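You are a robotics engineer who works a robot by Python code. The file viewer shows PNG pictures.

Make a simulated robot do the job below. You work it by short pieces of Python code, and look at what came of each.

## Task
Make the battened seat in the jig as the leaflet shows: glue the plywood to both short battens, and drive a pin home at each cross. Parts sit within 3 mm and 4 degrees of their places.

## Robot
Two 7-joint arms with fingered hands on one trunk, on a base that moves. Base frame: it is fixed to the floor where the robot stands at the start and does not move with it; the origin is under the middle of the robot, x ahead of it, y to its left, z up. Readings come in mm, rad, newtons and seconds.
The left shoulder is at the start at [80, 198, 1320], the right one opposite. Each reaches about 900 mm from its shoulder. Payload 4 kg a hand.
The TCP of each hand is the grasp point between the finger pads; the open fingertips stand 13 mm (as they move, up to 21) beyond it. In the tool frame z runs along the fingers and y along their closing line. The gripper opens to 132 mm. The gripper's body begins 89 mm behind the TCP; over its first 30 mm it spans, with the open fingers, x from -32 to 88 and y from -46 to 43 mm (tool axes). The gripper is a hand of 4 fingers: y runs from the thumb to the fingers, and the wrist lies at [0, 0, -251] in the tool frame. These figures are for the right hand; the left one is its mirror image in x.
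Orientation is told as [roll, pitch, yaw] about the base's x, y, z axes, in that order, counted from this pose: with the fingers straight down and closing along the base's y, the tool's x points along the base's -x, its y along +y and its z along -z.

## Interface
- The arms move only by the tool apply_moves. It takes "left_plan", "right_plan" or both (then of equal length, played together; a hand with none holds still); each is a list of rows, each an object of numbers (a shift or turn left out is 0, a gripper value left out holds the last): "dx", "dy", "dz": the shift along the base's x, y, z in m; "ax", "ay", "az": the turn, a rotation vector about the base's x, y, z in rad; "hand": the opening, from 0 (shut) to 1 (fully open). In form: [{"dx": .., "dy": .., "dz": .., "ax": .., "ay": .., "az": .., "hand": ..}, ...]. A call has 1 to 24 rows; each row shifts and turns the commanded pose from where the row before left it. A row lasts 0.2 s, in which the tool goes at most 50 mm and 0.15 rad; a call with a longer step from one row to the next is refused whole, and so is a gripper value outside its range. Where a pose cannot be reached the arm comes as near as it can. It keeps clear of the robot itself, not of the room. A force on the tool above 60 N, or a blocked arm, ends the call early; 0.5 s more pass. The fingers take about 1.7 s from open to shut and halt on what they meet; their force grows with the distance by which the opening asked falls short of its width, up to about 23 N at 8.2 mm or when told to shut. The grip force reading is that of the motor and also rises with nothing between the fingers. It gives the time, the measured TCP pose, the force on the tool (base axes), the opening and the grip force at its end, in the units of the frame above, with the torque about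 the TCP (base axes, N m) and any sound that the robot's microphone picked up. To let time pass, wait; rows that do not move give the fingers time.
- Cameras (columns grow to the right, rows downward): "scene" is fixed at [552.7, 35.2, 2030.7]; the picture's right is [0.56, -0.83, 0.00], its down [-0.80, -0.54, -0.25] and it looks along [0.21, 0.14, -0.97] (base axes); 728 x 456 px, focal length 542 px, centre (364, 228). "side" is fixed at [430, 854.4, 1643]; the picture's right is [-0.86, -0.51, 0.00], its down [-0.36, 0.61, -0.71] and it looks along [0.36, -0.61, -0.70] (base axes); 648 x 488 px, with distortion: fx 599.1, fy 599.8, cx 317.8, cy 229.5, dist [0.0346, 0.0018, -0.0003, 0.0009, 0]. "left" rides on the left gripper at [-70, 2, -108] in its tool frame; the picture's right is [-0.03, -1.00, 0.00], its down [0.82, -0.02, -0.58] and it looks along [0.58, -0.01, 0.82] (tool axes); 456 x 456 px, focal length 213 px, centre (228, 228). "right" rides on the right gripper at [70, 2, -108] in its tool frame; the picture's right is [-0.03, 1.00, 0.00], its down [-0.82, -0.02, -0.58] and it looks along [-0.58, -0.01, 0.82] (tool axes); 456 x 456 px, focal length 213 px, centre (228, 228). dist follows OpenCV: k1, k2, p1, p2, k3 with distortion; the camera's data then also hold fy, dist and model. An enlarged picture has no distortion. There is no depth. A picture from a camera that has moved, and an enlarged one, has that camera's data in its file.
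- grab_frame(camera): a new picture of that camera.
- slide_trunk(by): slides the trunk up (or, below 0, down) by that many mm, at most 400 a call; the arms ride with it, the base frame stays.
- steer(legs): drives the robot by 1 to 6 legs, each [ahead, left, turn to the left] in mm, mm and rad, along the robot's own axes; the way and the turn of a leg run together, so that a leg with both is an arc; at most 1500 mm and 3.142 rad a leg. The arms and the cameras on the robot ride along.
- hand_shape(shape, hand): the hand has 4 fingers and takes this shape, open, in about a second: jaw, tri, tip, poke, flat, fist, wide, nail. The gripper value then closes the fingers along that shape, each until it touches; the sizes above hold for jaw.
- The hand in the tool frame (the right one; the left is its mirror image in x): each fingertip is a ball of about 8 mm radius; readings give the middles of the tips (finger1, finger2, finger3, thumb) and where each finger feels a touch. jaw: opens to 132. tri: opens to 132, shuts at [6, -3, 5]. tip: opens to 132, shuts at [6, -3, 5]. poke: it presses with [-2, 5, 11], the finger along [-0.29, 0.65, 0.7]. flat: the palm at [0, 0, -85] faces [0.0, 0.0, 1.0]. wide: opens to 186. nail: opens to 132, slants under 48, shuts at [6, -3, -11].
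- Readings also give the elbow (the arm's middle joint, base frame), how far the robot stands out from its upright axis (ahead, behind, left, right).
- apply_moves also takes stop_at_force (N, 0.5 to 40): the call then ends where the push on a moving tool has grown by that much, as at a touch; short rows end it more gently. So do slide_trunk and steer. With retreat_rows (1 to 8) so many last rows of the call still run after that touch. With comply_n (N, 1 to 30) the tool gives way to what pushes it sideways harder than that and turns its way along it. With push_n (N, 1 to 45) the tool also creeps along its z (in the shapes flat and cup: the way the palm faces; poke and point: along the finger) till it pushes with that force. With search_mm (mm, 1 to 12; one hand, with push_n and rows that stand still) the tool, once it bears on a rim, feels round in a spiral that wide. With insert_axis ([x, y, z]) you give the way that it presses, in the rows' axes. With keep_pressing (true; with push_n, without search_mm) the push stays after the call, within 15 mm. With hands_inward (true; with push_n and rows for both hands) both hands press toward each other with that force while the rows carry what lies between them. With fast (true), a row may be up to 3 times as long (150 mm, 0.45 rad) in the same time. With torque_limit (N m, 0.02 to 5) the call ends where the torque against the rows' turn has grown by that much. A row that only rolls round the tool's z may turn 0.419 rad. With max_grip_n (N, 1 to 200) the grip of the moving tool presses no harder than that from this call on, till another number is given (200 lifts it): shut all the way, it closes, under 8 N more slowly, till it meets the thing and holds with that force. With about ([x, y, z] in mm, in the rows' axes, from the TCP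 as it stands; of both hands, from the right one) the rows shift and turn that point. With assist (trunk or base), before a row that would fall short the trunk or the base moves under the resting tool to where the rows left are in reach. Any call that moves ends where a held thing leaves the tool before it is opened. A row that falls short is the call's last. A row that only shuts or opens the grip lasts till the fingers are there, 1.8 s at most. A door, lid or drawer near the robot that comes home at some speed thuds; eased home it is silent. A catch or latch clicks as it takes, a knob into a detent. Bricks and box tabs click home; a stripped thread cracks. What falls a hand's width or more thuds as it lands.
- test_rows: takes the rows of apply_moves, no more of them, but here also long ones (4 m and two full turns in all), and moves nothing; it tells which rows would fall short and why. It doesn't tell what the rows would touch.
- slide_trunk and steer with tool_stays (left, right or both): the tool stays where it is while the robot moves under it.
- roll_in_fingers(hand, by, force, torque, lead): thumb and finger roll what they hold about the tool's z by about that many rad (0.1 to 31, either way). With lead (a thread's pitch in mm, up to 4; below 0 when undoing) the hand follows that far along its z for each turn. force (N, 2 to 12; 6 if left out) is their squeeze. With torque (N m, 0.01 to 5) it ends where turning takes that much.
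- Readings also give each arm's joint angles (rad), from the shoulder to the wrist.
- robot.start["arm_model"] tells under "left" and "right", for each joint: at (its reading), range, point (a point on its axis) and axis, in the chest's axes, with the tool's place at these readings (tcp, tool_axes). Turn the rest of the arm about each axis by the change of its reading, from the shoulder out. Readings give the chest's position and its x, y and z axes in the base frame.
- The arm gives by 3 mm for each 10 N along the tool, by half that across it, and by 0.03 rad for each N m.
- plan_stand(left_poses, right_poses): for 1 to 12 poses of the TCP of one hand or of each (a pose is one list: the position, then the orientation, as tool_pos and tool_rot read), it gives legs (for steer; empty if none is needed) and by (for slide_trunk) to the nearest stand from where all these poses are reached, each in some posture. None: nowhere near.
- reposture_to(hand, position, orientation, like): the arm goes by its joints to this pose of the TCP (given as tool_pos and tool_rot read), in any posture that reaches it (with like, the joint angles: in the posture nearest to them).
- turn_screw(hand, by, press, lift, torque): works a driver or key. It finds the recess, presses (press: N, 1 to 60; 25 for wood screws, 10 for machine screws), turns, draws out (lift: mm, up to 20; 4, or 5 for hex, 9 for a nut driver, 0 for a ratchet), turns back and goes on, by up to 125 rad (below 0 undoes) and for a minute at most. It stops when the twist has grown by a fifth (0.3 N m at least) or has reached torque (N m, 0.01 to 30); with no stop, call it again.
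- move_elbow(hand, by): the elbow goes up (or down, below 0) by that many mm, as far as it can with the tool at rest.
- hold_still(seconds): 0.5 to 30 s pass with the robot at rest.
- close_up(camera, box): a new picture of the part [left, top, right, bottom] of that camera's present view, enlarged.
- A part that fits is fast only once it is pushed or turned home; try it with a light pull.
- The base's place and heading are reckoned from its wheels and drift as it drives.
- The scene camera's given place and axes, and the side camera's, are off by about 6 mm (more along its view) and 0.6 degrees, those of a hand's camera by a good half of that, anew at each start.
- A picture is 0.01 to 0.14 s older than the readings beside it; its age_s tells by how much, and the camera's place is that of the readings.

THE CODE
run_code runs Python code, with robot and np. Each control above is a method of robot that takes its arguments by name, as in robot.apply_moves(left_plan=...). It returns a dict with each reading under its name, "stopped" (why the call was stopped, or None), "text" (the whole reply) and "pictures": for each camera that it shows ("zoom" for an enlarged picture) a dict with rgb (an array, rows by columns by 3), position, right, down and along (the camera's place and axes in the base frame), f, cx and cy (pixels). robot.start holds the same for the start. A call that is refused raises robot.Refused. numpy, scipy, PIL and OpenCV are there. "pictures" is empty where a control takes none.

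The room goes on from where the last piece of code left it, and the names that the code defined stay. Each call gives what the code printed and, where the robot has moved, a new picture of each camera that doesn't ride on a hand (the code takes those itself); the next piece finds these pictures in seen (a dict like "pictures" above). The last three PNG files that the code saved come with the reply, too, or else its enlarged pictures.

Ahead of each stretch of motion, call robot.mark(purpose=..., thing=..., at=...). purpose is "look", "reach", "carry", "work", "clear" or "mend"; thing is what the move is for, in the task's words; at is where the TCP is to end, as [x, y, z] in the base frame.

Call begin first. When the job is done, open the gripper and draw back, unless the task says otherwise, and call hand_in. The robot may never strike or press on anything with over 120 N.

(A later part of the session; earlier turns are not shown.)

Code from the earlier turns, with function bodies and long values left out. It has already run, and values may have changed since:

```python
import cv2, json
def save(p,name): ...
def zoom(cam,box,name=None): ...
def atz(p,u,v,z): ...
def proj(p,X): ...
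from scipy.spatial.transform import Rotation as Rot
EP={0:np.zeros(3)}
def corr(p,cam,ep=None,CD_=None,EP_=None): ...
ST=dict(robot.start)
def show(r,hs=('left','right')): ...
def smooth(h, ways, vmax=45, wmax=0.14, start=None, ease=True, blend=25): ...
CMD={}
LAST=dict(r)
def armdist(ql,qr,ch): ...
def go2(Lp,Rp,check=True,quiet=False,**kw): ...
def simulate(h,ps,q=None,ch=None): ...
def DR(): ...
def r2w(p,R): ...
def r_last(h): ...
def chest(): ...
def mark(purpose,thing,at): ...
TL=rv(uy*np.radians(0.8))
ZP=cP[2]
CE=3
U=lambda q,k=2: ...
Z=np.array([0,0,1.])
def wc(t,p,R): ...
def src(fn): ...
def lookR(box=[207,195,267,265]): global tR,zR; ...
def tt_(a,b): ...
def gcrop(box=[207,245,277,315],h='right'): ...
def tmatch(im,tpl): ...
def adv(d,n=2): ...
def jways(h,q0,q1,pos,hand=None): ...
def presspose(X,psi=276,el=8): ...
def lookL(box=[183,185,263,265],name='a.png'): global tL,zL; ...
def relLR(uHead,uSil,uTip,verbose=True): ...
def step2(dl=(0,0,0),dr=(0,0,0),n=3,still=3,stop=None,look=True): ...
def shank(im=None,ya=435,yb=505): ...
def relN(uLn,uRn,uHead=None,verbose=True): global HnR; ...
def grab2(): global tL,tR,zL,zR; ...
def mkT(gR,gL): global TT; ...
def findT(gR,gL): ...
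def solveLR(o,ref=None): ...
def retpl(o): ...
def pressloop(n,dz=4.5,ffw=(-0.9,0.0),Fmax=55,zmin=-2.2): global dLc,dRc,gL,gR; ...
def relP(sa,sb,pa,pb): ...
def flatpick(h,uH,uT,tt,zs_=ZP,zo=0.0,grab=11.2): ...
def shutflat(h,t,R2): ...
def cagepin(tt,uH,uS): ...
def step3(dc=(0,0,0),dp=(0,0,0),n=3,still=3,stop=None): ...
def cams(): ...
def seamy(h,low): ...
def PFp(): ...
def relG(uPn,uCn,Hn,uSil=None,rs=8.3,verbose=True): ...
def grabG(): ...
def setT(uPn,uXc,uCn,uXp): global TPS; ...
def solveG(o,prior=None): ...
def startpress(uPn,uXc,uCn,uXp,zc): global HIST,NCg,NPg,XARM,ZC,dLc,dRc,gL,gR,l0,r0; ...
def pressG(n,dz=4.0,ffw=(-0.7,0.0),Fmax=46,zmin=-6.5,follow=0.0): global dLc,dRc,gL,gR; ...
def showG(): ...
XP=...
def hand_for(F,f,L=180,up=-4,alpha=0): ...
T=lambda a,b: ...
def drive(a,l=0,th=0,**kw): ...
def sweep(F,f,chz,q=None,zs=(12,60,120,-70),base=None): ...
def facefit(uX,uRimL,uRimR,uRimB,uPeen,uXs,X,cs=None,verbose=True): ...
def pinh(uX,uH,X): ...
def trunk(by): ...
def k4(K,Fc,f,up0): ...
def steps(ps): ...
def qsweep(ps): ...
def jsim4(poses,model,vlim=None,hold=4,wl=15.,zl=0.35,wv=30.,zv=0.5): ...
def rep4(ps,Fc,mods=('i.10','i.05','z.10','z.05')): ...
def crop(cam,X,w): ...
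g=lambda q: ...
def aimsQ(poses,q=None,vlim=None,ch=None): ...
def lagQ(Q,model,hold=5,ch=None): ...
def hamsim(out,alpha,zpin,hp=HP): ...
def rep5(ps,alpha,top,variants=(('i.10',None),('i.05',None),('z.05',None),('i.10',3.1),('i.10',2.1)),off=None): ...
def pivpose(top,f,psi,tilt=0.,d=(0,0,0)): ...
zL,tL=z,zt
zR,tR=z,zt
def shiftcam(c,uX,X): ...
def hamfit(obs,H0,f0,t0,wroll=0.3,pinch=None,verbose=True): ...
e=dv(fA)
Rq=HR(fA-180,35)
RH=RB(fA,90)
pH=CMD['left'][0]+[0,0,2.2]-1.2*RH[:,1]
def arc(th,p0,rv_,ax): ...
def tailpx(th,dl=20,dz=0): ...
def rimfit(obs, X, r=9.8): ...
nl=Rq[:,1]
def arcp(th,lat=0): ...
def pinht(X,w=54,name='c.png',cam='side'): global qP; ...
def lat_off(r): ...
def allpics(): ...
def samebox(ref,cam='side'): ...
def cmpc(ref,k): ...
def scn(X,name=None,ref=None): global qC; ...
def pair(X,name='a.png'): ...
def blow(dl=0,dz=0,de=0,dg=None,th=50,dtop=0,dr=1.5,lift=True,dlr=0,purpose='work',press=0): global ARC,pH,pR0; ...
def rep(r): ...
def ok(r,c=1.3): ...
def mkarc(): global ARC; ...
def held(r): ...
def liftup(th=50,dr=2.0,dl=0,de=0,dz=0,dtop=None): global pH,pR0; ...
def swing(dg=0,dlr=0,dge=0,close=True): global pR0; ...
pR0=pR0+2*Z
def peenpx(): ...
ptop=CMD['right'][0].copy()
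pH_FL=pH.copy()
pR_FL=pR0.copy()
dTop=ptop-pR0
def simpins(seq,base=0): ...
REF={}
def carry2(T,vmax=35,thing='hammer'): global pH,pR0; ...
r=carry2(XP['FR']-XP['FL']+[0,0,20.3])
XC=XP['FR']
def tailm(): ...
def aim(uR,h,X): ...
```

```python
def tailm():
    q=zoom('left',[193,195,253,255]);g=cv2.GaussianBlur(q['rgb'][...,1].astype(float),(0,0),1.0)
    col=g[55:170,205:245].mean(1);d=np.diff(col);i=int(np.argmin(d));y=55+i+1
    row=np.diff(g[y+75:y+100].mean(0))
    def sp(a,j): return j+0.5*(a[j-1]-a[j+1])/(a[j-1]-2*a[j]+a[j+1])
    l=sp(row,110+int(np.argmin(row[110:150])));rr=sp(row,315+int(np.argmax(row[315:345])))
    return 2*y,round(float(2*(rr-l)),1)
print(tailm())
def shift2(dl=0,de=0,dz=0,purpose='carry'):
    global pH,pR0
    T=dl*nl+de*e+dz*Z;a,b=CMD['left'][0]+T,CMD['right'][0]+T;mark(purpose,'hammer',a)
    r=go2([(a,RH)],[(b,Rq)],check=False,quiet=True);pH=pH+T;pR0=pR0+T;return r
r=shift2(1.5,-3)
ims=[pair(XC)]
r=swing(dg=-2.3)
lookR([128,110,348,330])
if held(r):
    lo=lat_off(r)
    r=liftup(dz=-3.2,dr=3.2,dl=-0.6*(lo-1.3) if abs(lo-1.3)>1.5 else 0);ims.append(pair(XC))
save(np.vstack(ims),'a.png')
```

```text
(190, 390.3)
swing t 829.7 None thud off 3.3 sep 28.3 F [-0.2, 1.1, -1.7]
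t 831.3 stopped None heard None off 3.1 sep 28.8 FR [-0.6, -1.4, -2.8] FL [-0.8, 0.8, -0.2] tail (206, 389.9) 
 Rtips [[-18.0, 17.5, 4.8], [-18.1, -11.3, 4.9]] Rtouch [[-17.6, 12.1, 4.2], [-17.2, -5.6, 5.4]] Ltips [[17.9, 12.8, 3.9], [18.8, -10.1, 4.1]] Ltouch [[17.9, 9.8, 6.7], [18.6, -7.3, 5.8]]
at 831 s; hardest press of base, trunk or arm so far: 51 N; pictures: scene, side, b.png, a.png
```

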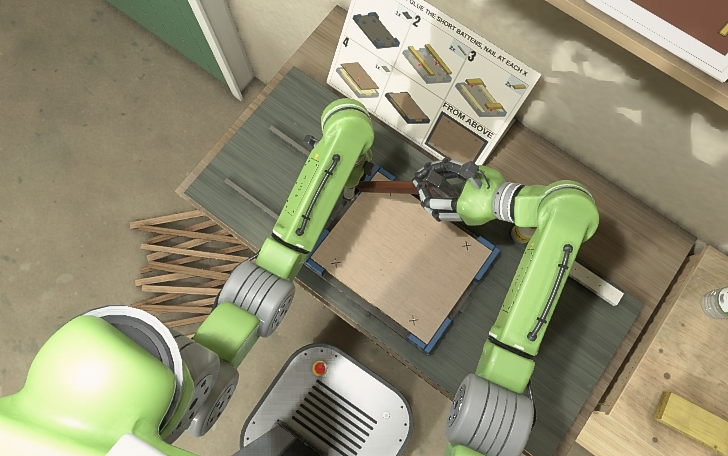

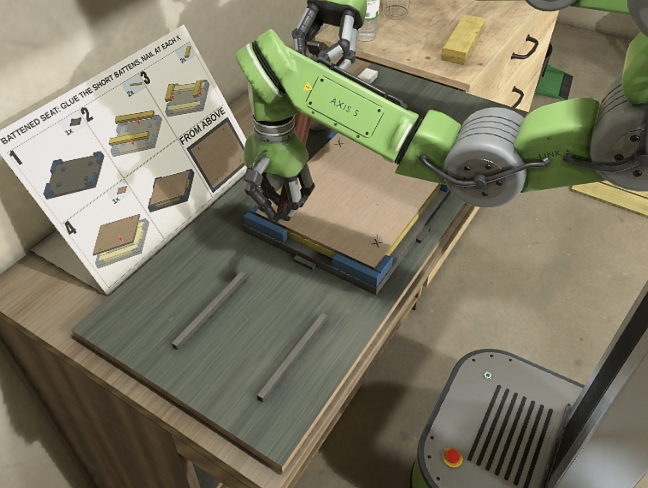

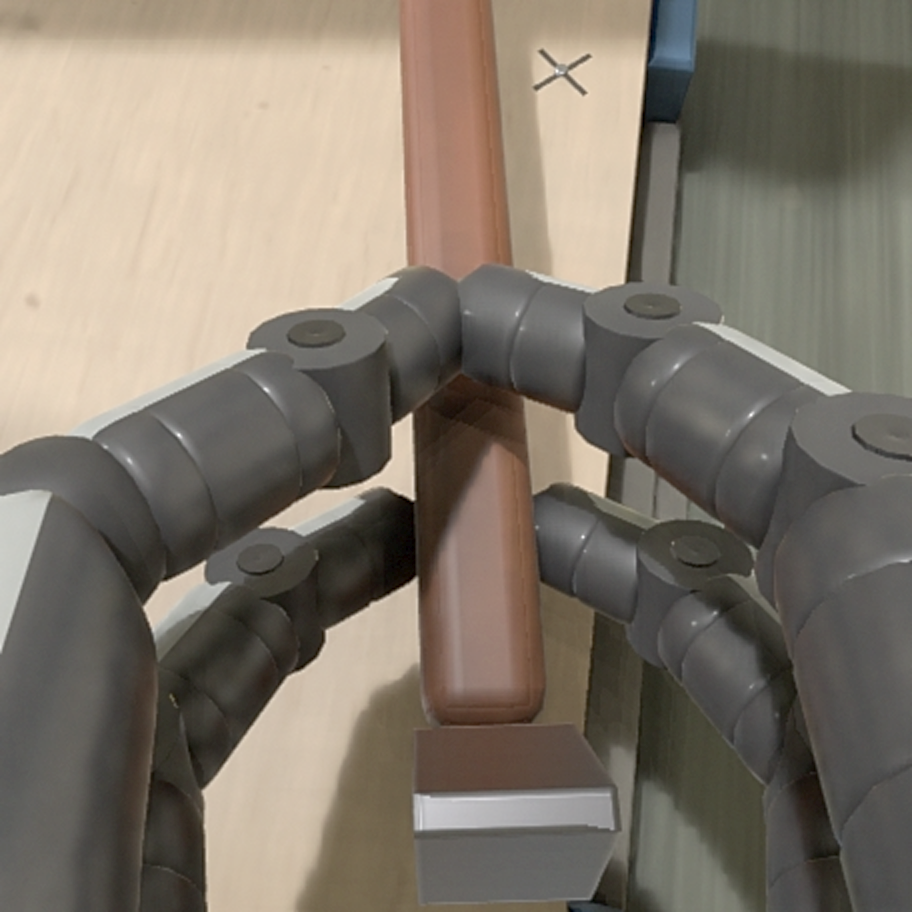

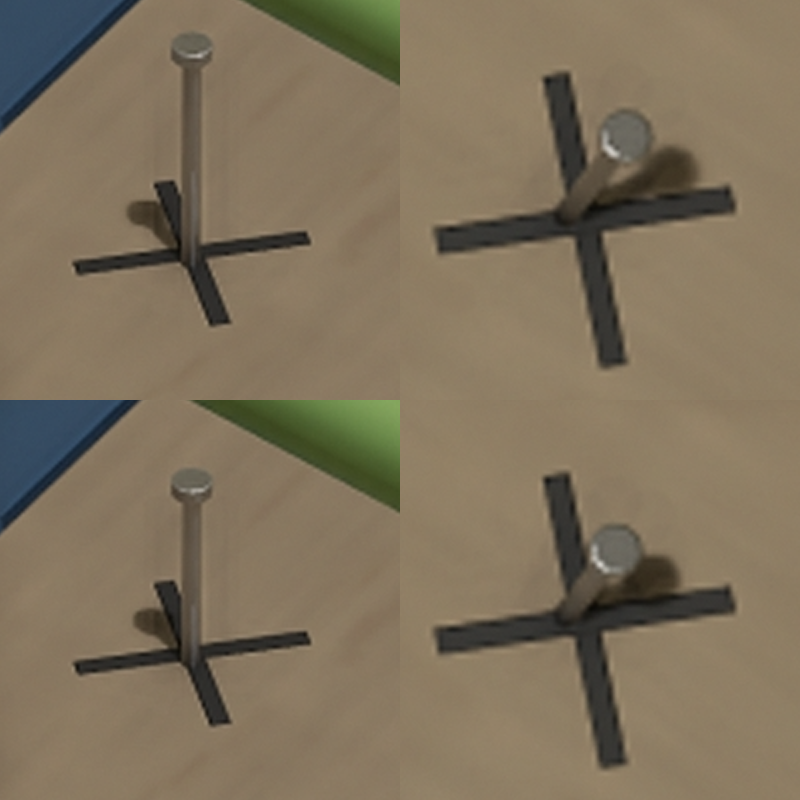

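```python
HT={}
def setref(k,im,yh,xh,h0,X):
    # im: the side half of pair(); head centre (xh,yh) for height h0
    c=corr(crop('side',X+[0,0,11],54),'side');s=np.linalg.norm(proj(c,X+[0,0,22])-proj(c,X+[0,0,2]))*2/20
    HT[k]=dict(tpl=im[yh-20:yh+14,xh-26:xh+26].copy(),y=yh,x=xh,h0=h0,s=s);print('px/mm',s)
def hmeas(k,im):
    d=HT[k];sub=im[:,d['x']-40:d['x']+40];u,v=tmatch(sub,d['tpl']);return round(float(d['h0']-(u[1]+20-d['y'])/d['s']),2),round(float(u[0]-14),1),round(float(v),2)
setref('FR',ims[0][:,:400],46,191,22.4,XC);print(hmeas('FR',ims[0]),hmeas('FR',ims[1]))
def sink(h): return float(np.interp(h,[1,1.8,3.7,6,8.6,11.5,13.4,15.6,18.6,22.4],[0,.85,1.0,1.25,1.4,1.6,1.8,2.2,3.0,3.8]))
LOG=[]
def cycle(k,h,c=1.3):
    """one blow on a pin of height h; returns the new height or None"""
    h1=max(1.0,h-sink(h));h2=max(1.0,h1-sink(h1))
    r=swing(dg=(969.6+h1-1.0)-pR0[2])
    if not held(r): return None
    lo=lat_off(r);pk=U(peenpx(),1)[228:];tl=TL[0]
    r=liftup(dz=(958.6+(h1+h2)/2)-pH[2],dr=float(np.clip(3.4+(tl-200)/35,2,5)),dl=-0.6*(lo-c) if abs(lo-c)>1.3 else 0)
    im=pair(XC);m=hmeas(k,im);TL[0]=tailm()[0];LOG.append((k,h,m,lo,im,pk));print('   ==',k,'h %.1f ->'%h,m)
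    if not held(r): return None
    return m[0] if m[2]>0.7 else -1
TL=[206];h=18.6
for i in range(4):
    h=cycle('FR',h)
    if h is None or h<0 or abs(LOG[-1][3]-1.3)>4: break
save(np.hstack([np.vstack([l[4][:,:400],l[4][:,400:],cv2.resize(l[5],(400,200))]) for l in LOG[-4:]]),'a.png')
```

```text
px/mm 9.863121338718916
(22.4, 0.0, 1.0) (18.85, 0.0, 0.92)
swing t 836.5 None thud off 2.0 sep 27.8 F [0.5, 1.9, -0.5]
t 838.0 stopped None heard None off 2.0 sep 27.8 FR [0.0, -2.4, -0.6] FL [0.2, 2.4, -1.7] tail (200, 389.4) 
 Rtips [[-17.1, 15.9, 4.8], [-18.2, -11.9, 3.7]] Rtouch [[-18.2, 9.7, 4.4], [-18.5, -8.0, 4.6]] Ltips [[17.9, 12.8, 3.9], [18.3, -10.3, 4.2]] Ltouch [[18.3, 9.6, 5.2], [18.7, -7.3, 5.6]]
   == FR h 18.6 -> (15.48, -0.6, 0.93)
swing t 842.5 None None off 2.3 sep 27.7 F [-0.4, 1.7, -2.2]
t 844.0 stopped None heard None off 2.5 sep 27.2 FR [0.6, -1.7, -1.9] FL [0.0, 1.0, 0.2] tail (180, 394.6) 
 Rtips [[-17.9, 16.1, 4.2], [-17.8, -11.1, 4.5]] Rtouch [[-18.0, 11.0, 4.4], [-17.8, -6.5, 4.4]] Ltips [[17.9, 12.8, 3.9], [18.8, -10.7, 3.4]] Ltouch [[17.5, 9.2, 7.9], [17.9, -7.9, 7.5]]
   == FR h 15.5 -> (14.06, 0.1, 0.91)
swing t 848.9 None thud off 1.5 sep 30.0 F [-0.3, 0.2, -0.9]
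t 850.4 stopped None heard None off 1.9 sep 26.9 FR [-0.1, -0.4, -1.3] FL [-0.8, 1.7, -0.9] tail (210, 394.8) 
 Rtips [[-18.5, 15.3, 3.1], [-18.0, -11.6, 3.9]] Rtouch [[-18.0, 11.5, 3.4], [-17.8, -7.2, 4.2]] Ltips [[17.9, 12.8, 3.9], [18.7, -10.0, 4.1]] Ltouch [[18.1, 9.8, 6.5], [17.6, -7.8, 5.9]]
   == FR h 14.1 -> (11.28, -0.3, 0.91)
swing t 855.0 None thud off 1.5 sep 26.9 F [-0.8, 1.7, -1.7]
t 856.5 stopped None heard None off 0.8 sep 25.7 FR [0.5, -1.2, -1.7] FL [0.5, 2.1, -0.9] tail (212, 395.5) 
 Rtips [[-18.4, 13.7, 4.6], [-17.8, -12.0, 4.1]] Rtouch [[-18.6, 10.0, 5.0], [-17.6, -7.6, 4.0]] Ltips [[17.9, 12.8, 3.9], [18.2, -9.6, 4.3]] Ltouch [[18.5, 9.3, 6.8], [17.9, -8.2, 6.6]]
   == FR h 11.3 -> (9.39, -0.2, 0.71)
at 857 s; hardest press of base, trunk or arm so far: 51 N; pictures: scene, side, a.png
```

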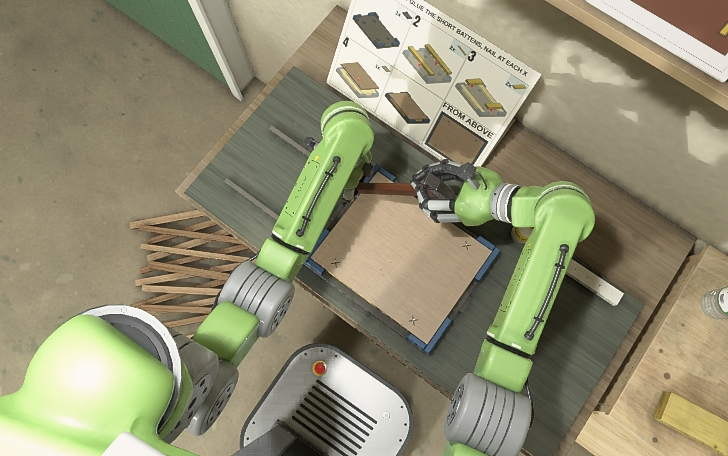

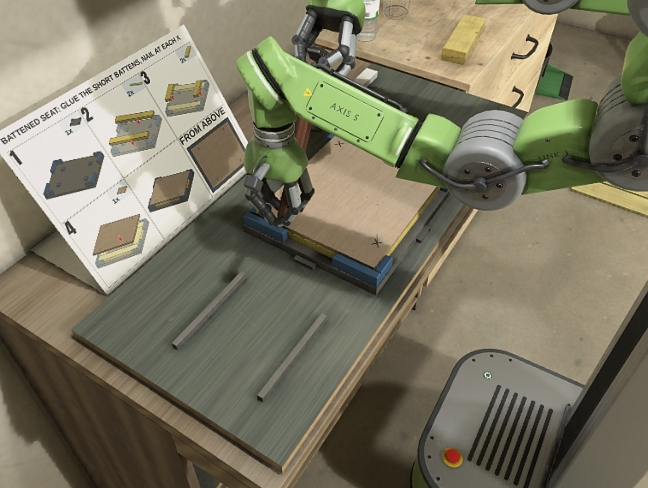

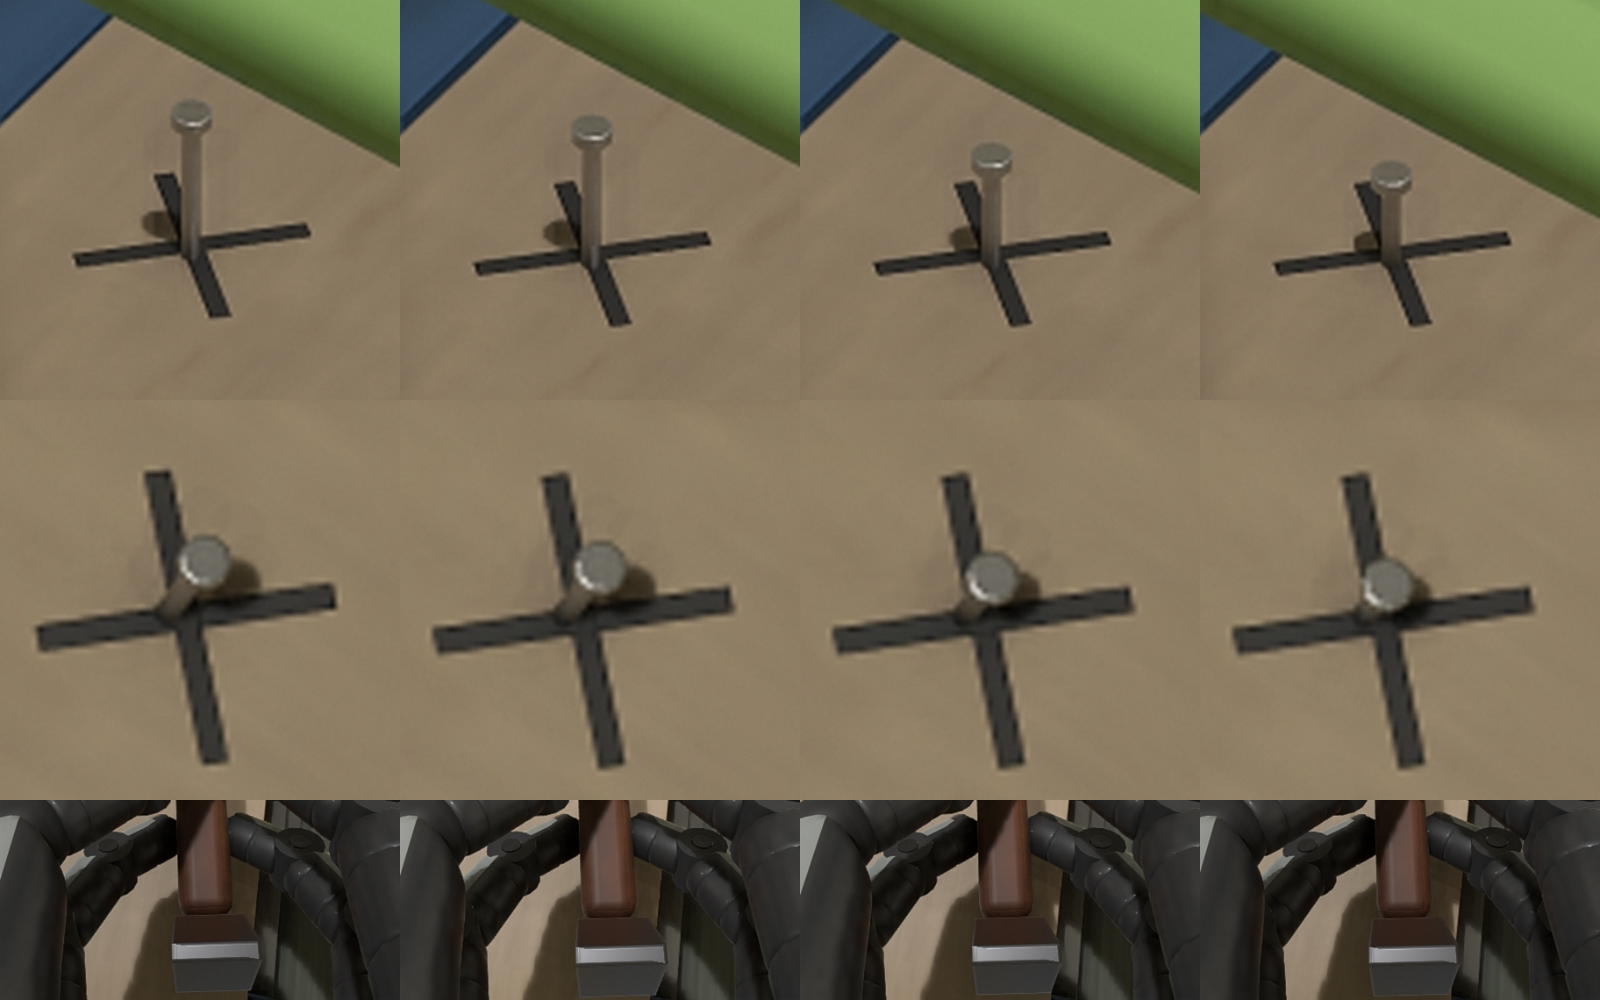

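```python
def hmeas(k,im,hp=None):
    d=HT[k];t=d['tpl'][4:-3,8:-8];sub=im[:,d['x']-26:d['x']+26]
    y0=0
    if hp is not None:
        yc=int(d['y']+(d['h0']-hp)*d['s']);y0=max(0,yc-45);sub=sub[y0:yc+45]
    try: u,v=tmatch(sub,t)
    except Exception: return -1,0,0
    return round(float(d['h0']-(y0+u[1]+16-d['y'])/d['s']),2),round(float(u[0]-8),1),round(float(v),2)
print([hmeas('FR',l[4],l[2][0]) for l in LOG])
def cycle(k,h,c=1.3):
    """one blow on a pin of height h; returns the new height or None"""
    h1=max(1.0,h-sink(h));h2=max(1.0,h1-sink(h1))
    r=swing(dg=(969.6+h1-1.0)-pR0[2])
    if not held(r): return None
    lo=lat_off(r);pk=U(peenpx(),1)[228:];tl=TL[0]
    r=liftup(dz=(958.6+(h1+h2)/2)-pH[2],dr=float(np.clip(3.4+(tl-200)/35,2,5)),dl=-0.6*(lo-c) if abs(lo-c)>1.3 else 0)
    im=pair(XC);m=hmeas(k,im,h1);TL[0]=tailm()[0];LOG.append((k,h,m,lo,im,pk));print('   ==',k,'h %.1f ->'%h,m)
    if not held(r): return None
    return m[0] if m[2]>0.6 else h1
def strip(n): save(np.hstack([np.vstack([l[4][:,50:350],l[4][:,450:750],cv2.resize(l[5],(300,150))]) for l in LOG[-n:]]),'a.png')
for i in range(5):
    h=cycle('FR',h)
    if h is None or abs(LOG[-1][3]-1.3)>4 or h<1.3: break
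strip(5)
```

```text
[(15.5, -0.8, 0.93), (14.06, -0.1, 0.9), (11.27, -0.7, 0.9), (9.4, -0.5, 0.9)]
swing t 860.8 None thud off 2.1 sep 27.8 F [-0.4, 0.8, -0.4]
t 862.3 stopped None heard None off 2.1 sep 27.8 FR [0.4, -0.8, -2.8] FL [0.5, 0.6, 0.7] tail (218, 388.3) 
 Rtips [[-17.9, 16.0, 5.7], [-17.6, -11.8, 4.8]] Rtouch [[-17.4, 11.1, 5.1], [-17.8, -7.4, 5.0]] Ltips [[17.9, 12.8, 3.9], [17.8, -10.3, 3.2]] Ltouch [[17.4, 10.2, 6.2], [18.4, -7.0, 6.9]]
   == FR h 9.4 -> (7.97, -1.0, 0.88)
swing t 867.3 None thud off 2.3 sep 27.4 F [-0.4, 0.5, -0.3]
t 868.8 stopped None heard None off 2.3 sep 27.3 FR [0.5, -1.2, -1.9] FL [0.4, 1.8, -0.7] tail (200, 394.3) 
 Rtips [[-17.9, 16.0, 5.7], [-18.0, -11.3, 3.9]] Rtouch [[-18.0, 10.8, 5.5], [-16.8, -7.8, 5.4]] Ltips [[17.9, 12.8, 3.9], [18.2, -10.6, 4.3]] Ltouch [[17.4, 10.0, 7.4], [19.4, -7.9, 6.5]]
   == FR h 8.0 -> (6.79, 2.6, 0.63)
swing t 873.6 None thud off 0.9 sep 27.2 F [0.9, 0.9, -1.0]
t 875.1 stopped None heard None off 1.3 sep 27.7 FR [0.0, -0.3, -1.9] FL [-0.2, 0.9, 0.7] tail (218, 393.7) 
 Rtips [[-17.5, 15.2, 4.3], [-17.4, -12.5, 4.0]] Rtouch [[-18.1, 9.6, 4.2], [-18.5, -8.4, 4.1]] Ltips [[17.9, 12.8, 3.9], [18.4, -9.9, 4.1]] Ltouch [[18.7, 9.9, 5.1], [18.0, -8.4, 6.4]]
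   == FR h 6.8 -> (5.2, -1.2, 0.43)
swing t 879.6 None thud off 2.4 sep 28.4 F [0.9, 0.6, -0.8]
t 881.1 stopped None heard None off 2.3 sep 28.6 FR [-1.3, -1.9, -2.3] FL [-0.5, 2.1, -0.8] tail (154, 381.0) 
 Rtips [[-18.7, 16.6, 3.7], [-17.8, -12.0, 4.1]] Rtouch [[-17.9, 10.7, 3.8], [-18.1, -6.9, 3.5]] Ltips [[17.9, 12.8, 3.9], [17.8, -10.2, 4.2]] Ltouch [[18.8, 10.3, 7.4], [17.9, -7.9, 6.8]]
   == FR h 5.5 -> (4.04, -0.6, 0.51)
swing t 886.2 None thud off 2.7 sep 27.0 F [-0.1, 1.6, 0.0]
t 887.7 stopped None heard None off 2.7 sep 27.0 FR [0.2, -1.3, -3.3] FL [-0.9, 1.1, 0.1] tail (224, 387.0) 
 Rtips [[-18.1, 16.2, 5.0], [-18.8, -10.8, 5.3]] Rtouch [[-18.2, 11.9, 5.1], [-18.5, -6.5, 5.2]] Ltips [[17.9, 12.8, 3.9], [17.7, -9.7, 3.8]] Ltouch [[18.3, 9.8, 6.1], [18.4, -8.1, 6.5]]
   == FR h 4.3 -> (3.03, -1.6, 0.42)
at 888 s; hardest press of base, trunk or arm so far: 51 N; pictures: scene, side, a.png
```

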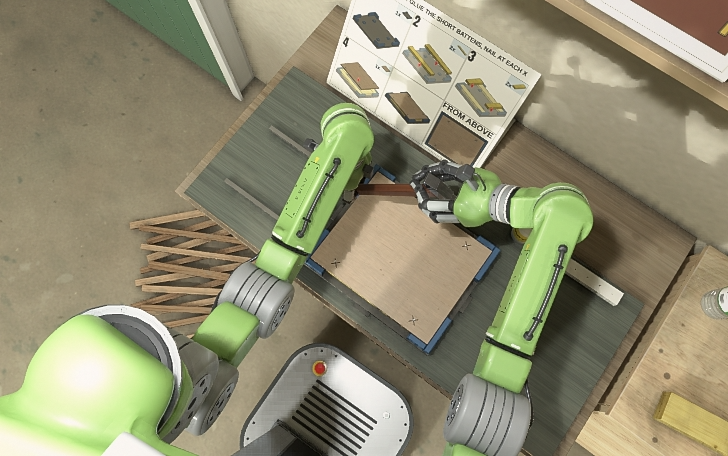

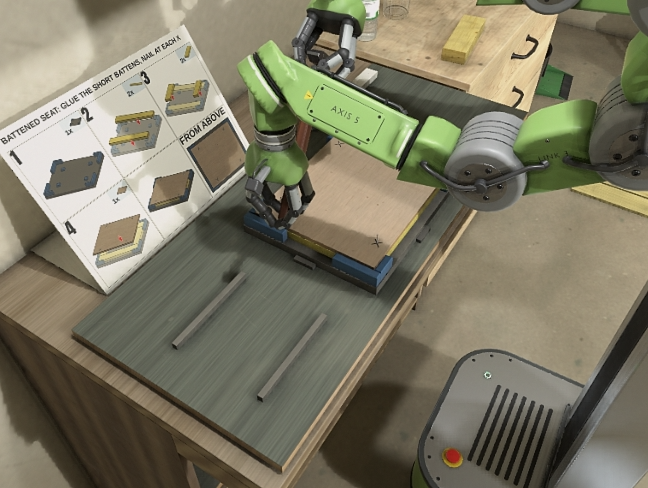

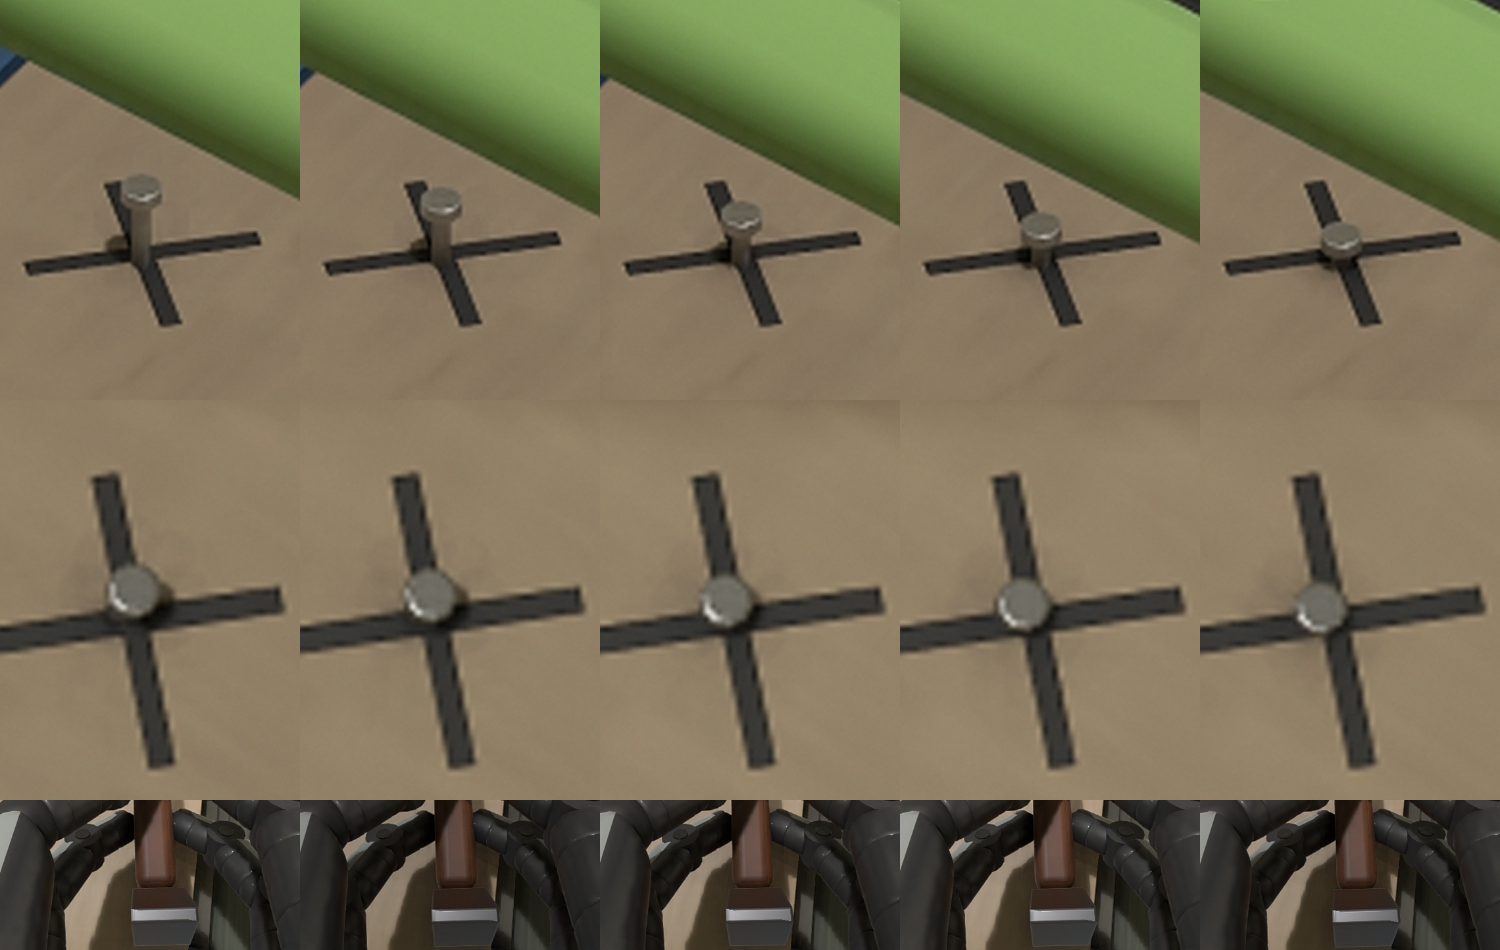

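```python
h=3.0
for i in range(2):
    h=cycle('FR',h)
    if h is None or abs(LOG[-1][3]-1.3)>4 or h<1.2: break
save(np.hstack([cv2.resize(l[4][180:330,100:290],None,fx=2.5,fy=2.5,interpolation=cv2.INTER_CUBIC) for l in LOG[-3:]]),'a.png');lookL([193,195,253,255],'b.png')
```

```text
swing t 892.0 None thud off -0.1 sep 27.1 F [0.3, 0.8, -0.8]
t 893.5 stopped None heard None off -0.1 sep 27.1 FR [-0.1, -1.4, -1.2] FL [-0.4, 1.4, -1.1] tail (236, 384.9) 
 Rtips [[-17.8, 13.4, 5.2], [-18.2, -13.7, 5.3]] Rtouch [[-18.1, 8.9, 4.9], [-17.9, -8.0, 4.6]] Ltips [[17.9, 12.8, 3.9], [17.7, -9.7, 3.8]] Ltouch [[18.2, 10.2, 5.1], [17.6, -8.5, 5.3]]
   == FR h 3.0 -> (1.82, -2.4, 0.51)
swing t 897.9 None thud off 1.2 sep 27.6 F [-0.3, 1.5, -1.1]
t 899.4 stopped None heard None off 1.2 sep 27.6 FR [-0.2, -2.6, -1.5] FL [-0.5, 2.5, -0.3] tail (184, 382.9) 
 Rtips [[-18.0, 15.0, 2.8], [-17.8, -12.6, 3.6]] Rtouch [[-18.2, 10.0, 4.7], [-18.3, -8.1, 4.3]] Ltips [[17.9, 12.8, 3.9], [18.4, -10.2, 4.4]] Ltouch [[18.2, 10.3, 6.3], [17.8, -8.2, 7.0]]
   == FR h 2.1 -> (1.31, -2.2, 0.6)
at 899 s; hardest press of base, trunk or arm so far: 51 N; pictures: scene, side, a.png, b.png
```

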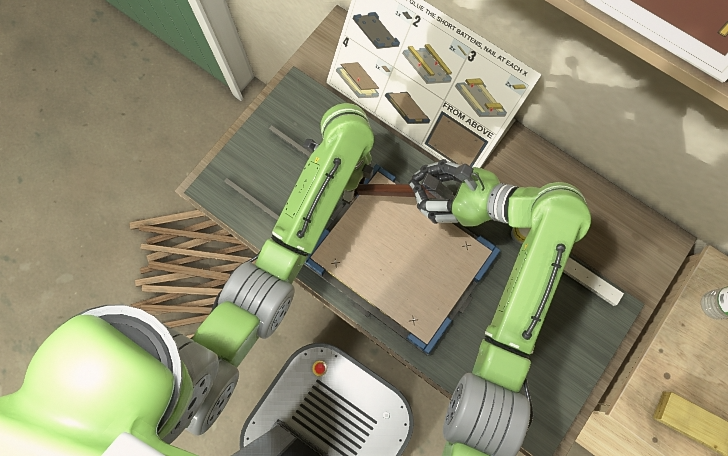

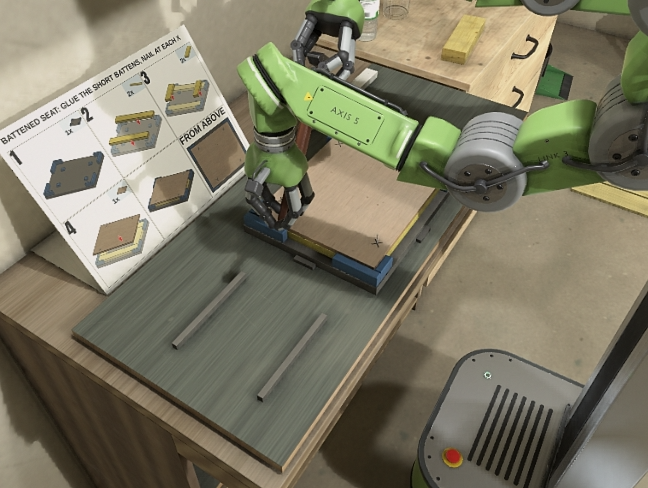

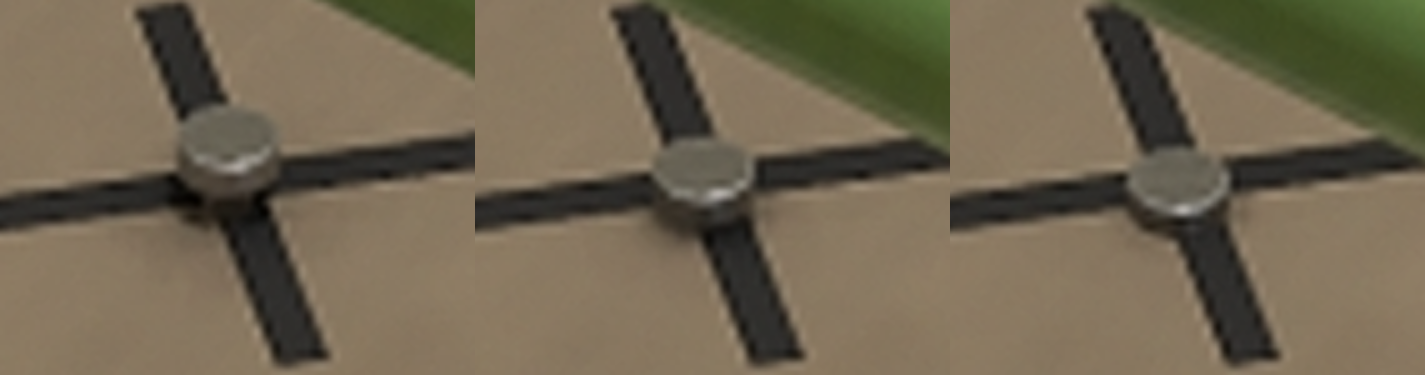

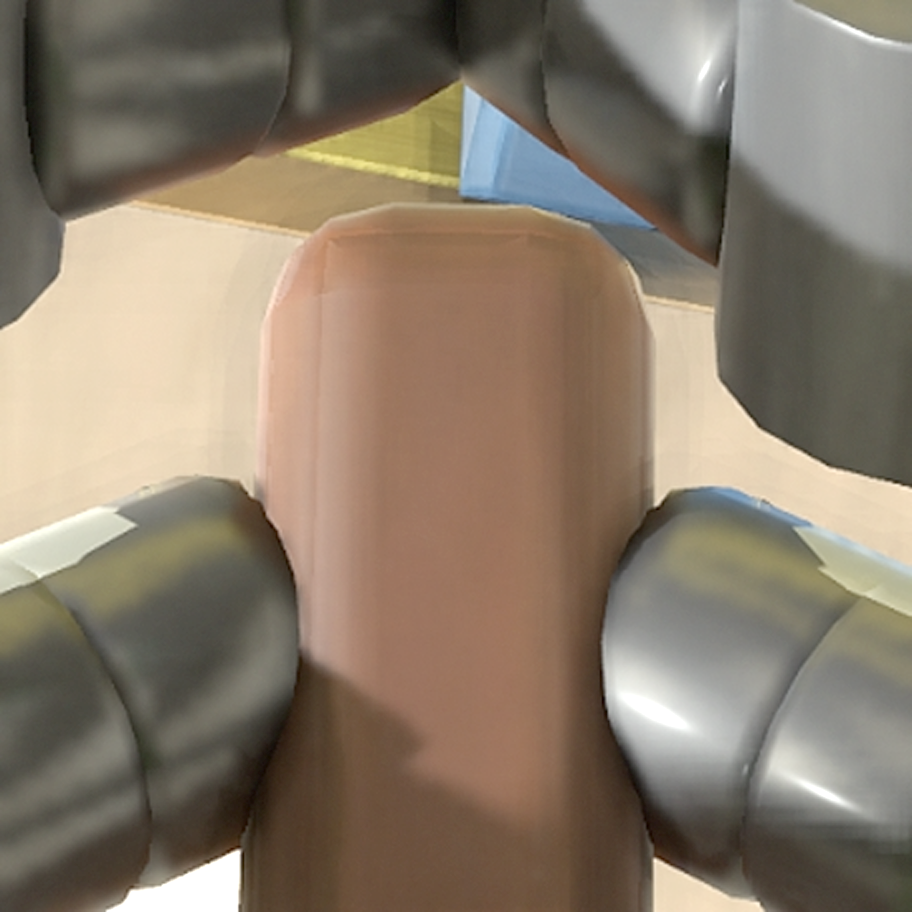

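```python
a=[pair(XP[k]) for k in('NR','NL')];save(np.vstack(a),'a.png')
print(pH,pR0,LAST['robot x, y, heading'],chest());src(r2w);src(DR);print(EP[CE])
```

```text
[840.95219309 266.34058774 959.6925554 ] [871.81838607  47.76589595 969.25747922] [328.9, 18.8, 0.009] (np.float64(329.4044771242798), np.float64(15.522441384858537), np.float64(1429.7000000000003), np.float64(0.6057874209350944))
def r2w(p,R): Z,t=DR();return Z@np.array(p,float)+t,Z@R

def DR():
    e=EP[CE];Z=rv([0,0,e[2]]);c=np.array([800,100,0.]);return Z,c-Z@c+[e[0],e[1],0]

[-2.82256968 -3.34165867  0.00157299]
at 899 s; hardest press of base, trunk or arm so far: 51 N; pictures: a.png
```

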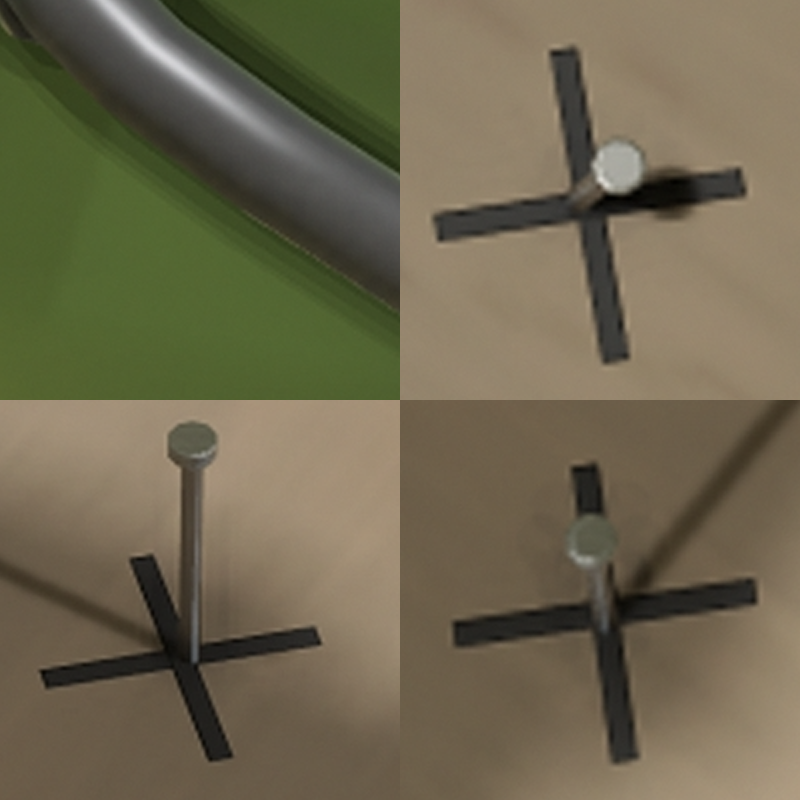

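```python
def scpos(k,u,v,h):
    c=corr(crop('scene',XP[k]+[0,0,8],30),'scene');return atz(c,(u-400+528)/2,(v+270)/2,ZP+h)
PHD={'FR':scpos('FR',571,214,1.3),'FL':scpos('FL',591,227,1.3),'NR':scpos('NR',618,165,22.4),'NL':scpos('NL',591,140,22.4)}
print({k:(v-XP[k]).round(1) for k,v in PHD.items()})
REF2={'pL':r_last('left'),'pR':r_last('right')};lookR([148,130,328,400]);REF2['zR'],REF2['tR']=zR,tR
lookL([0,0,456,456],'refl.png');REF2['zL'],REF2['tL']=zL,tL
T=(PHD['NR']-PHD['FR'])*[1,1,0];th=np.radians(chest()[3]);Tb=Rot.from_rotvec([0,0,-th]).apply(T);print(T,Tb)
a0,b0=CMD['left'][0].copy(),CMD['right'][0].copy()
mark('carry','hammer',a0+T)
r=drive(float(Tb[0]),float(Tb[1]))
dL,dR_=CMD['left'][0]-a0,CMD['right'][0]-b0;print(dL,dR_);pH=pH+dL;pR0=pR0+dR_
XC=XP['NR'];rep(r)
lookR([148,130,328,400]);save(np.hstack([U(REF2['zR']),U(zR)]),'b.png');save(pair(XC),'c.png');lookL([0,0,456,456],'a.png')
```

```text
{'FR': array([-0.8,  0.3,  1.3]), 'FL': array([-0.7, -0.2,  1.3]), 'NR': array([ 0. ,  0.2, 22.4]), 'NL': array([ 0.2,  0.1, 22.4])}
[-193.93865533    7.33923468    0.        ] [-193.85021925    9.38929677    0.        ]
t 906.9 stopped: None
  left [652.5, 275.8, 958.1] [ 0.5 -0.5 98.4] F [0.2, 1.9, -1.4] T [-0.05, 0.02, 0.0] gap 4.2 grip 23.3 q [0.103, -0.079, 0.867, 1.037, 0.841, -2.311, -2.262]
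  right [673.3, 132.1, 1130.2] [ -0.2  54.8 -82.3] F [1.0, -1.9, -1.9] T [-0.09, -0.01, 0.02] gap 5.4 grip 23.2 q [-0.195, 0.052, 1.276, 0.421, 1.609, -1.983, 0.836]
  >> hardest press of base, trunk or arm so far: 51 N | stops so far: 2
None [140.1, 27.0, 0.007] [144.6, 28.5, 1431.0] [328.9    18.8     0.009]
left [652.9 272.8 958.2]
right [ 670.7  128.9 1129.2]
[-188.01046371    6.50427052   -1.5       ] [-190.40841586    5.20049696   -0.8       ]
t 906.9 stopped None heard None off 1.2 sep 27.6 FR [1.0, -1.9, -1.9] FL [0.2, 1.9, -1.4] tail (210, 381.6) 
 Rtips [[-18.0, 15.0, 2.8], [-17.8, -12.6, 3.6]] Rtouch [[-18.0, 9.7, 3.5], [-18.3, -8.0, 4.1]] Ltips [[17.9, 12.8, 3.9], [18.4, -10.2, 4.4]] Ltouch [[18.4, 10.1, 7.2], [17.4, -7.6, 6.6]]
at 907 s; hardest press of base, trunk or arm so far: 51 N; pictures: scene, side, b.png, c.png, a.png
```

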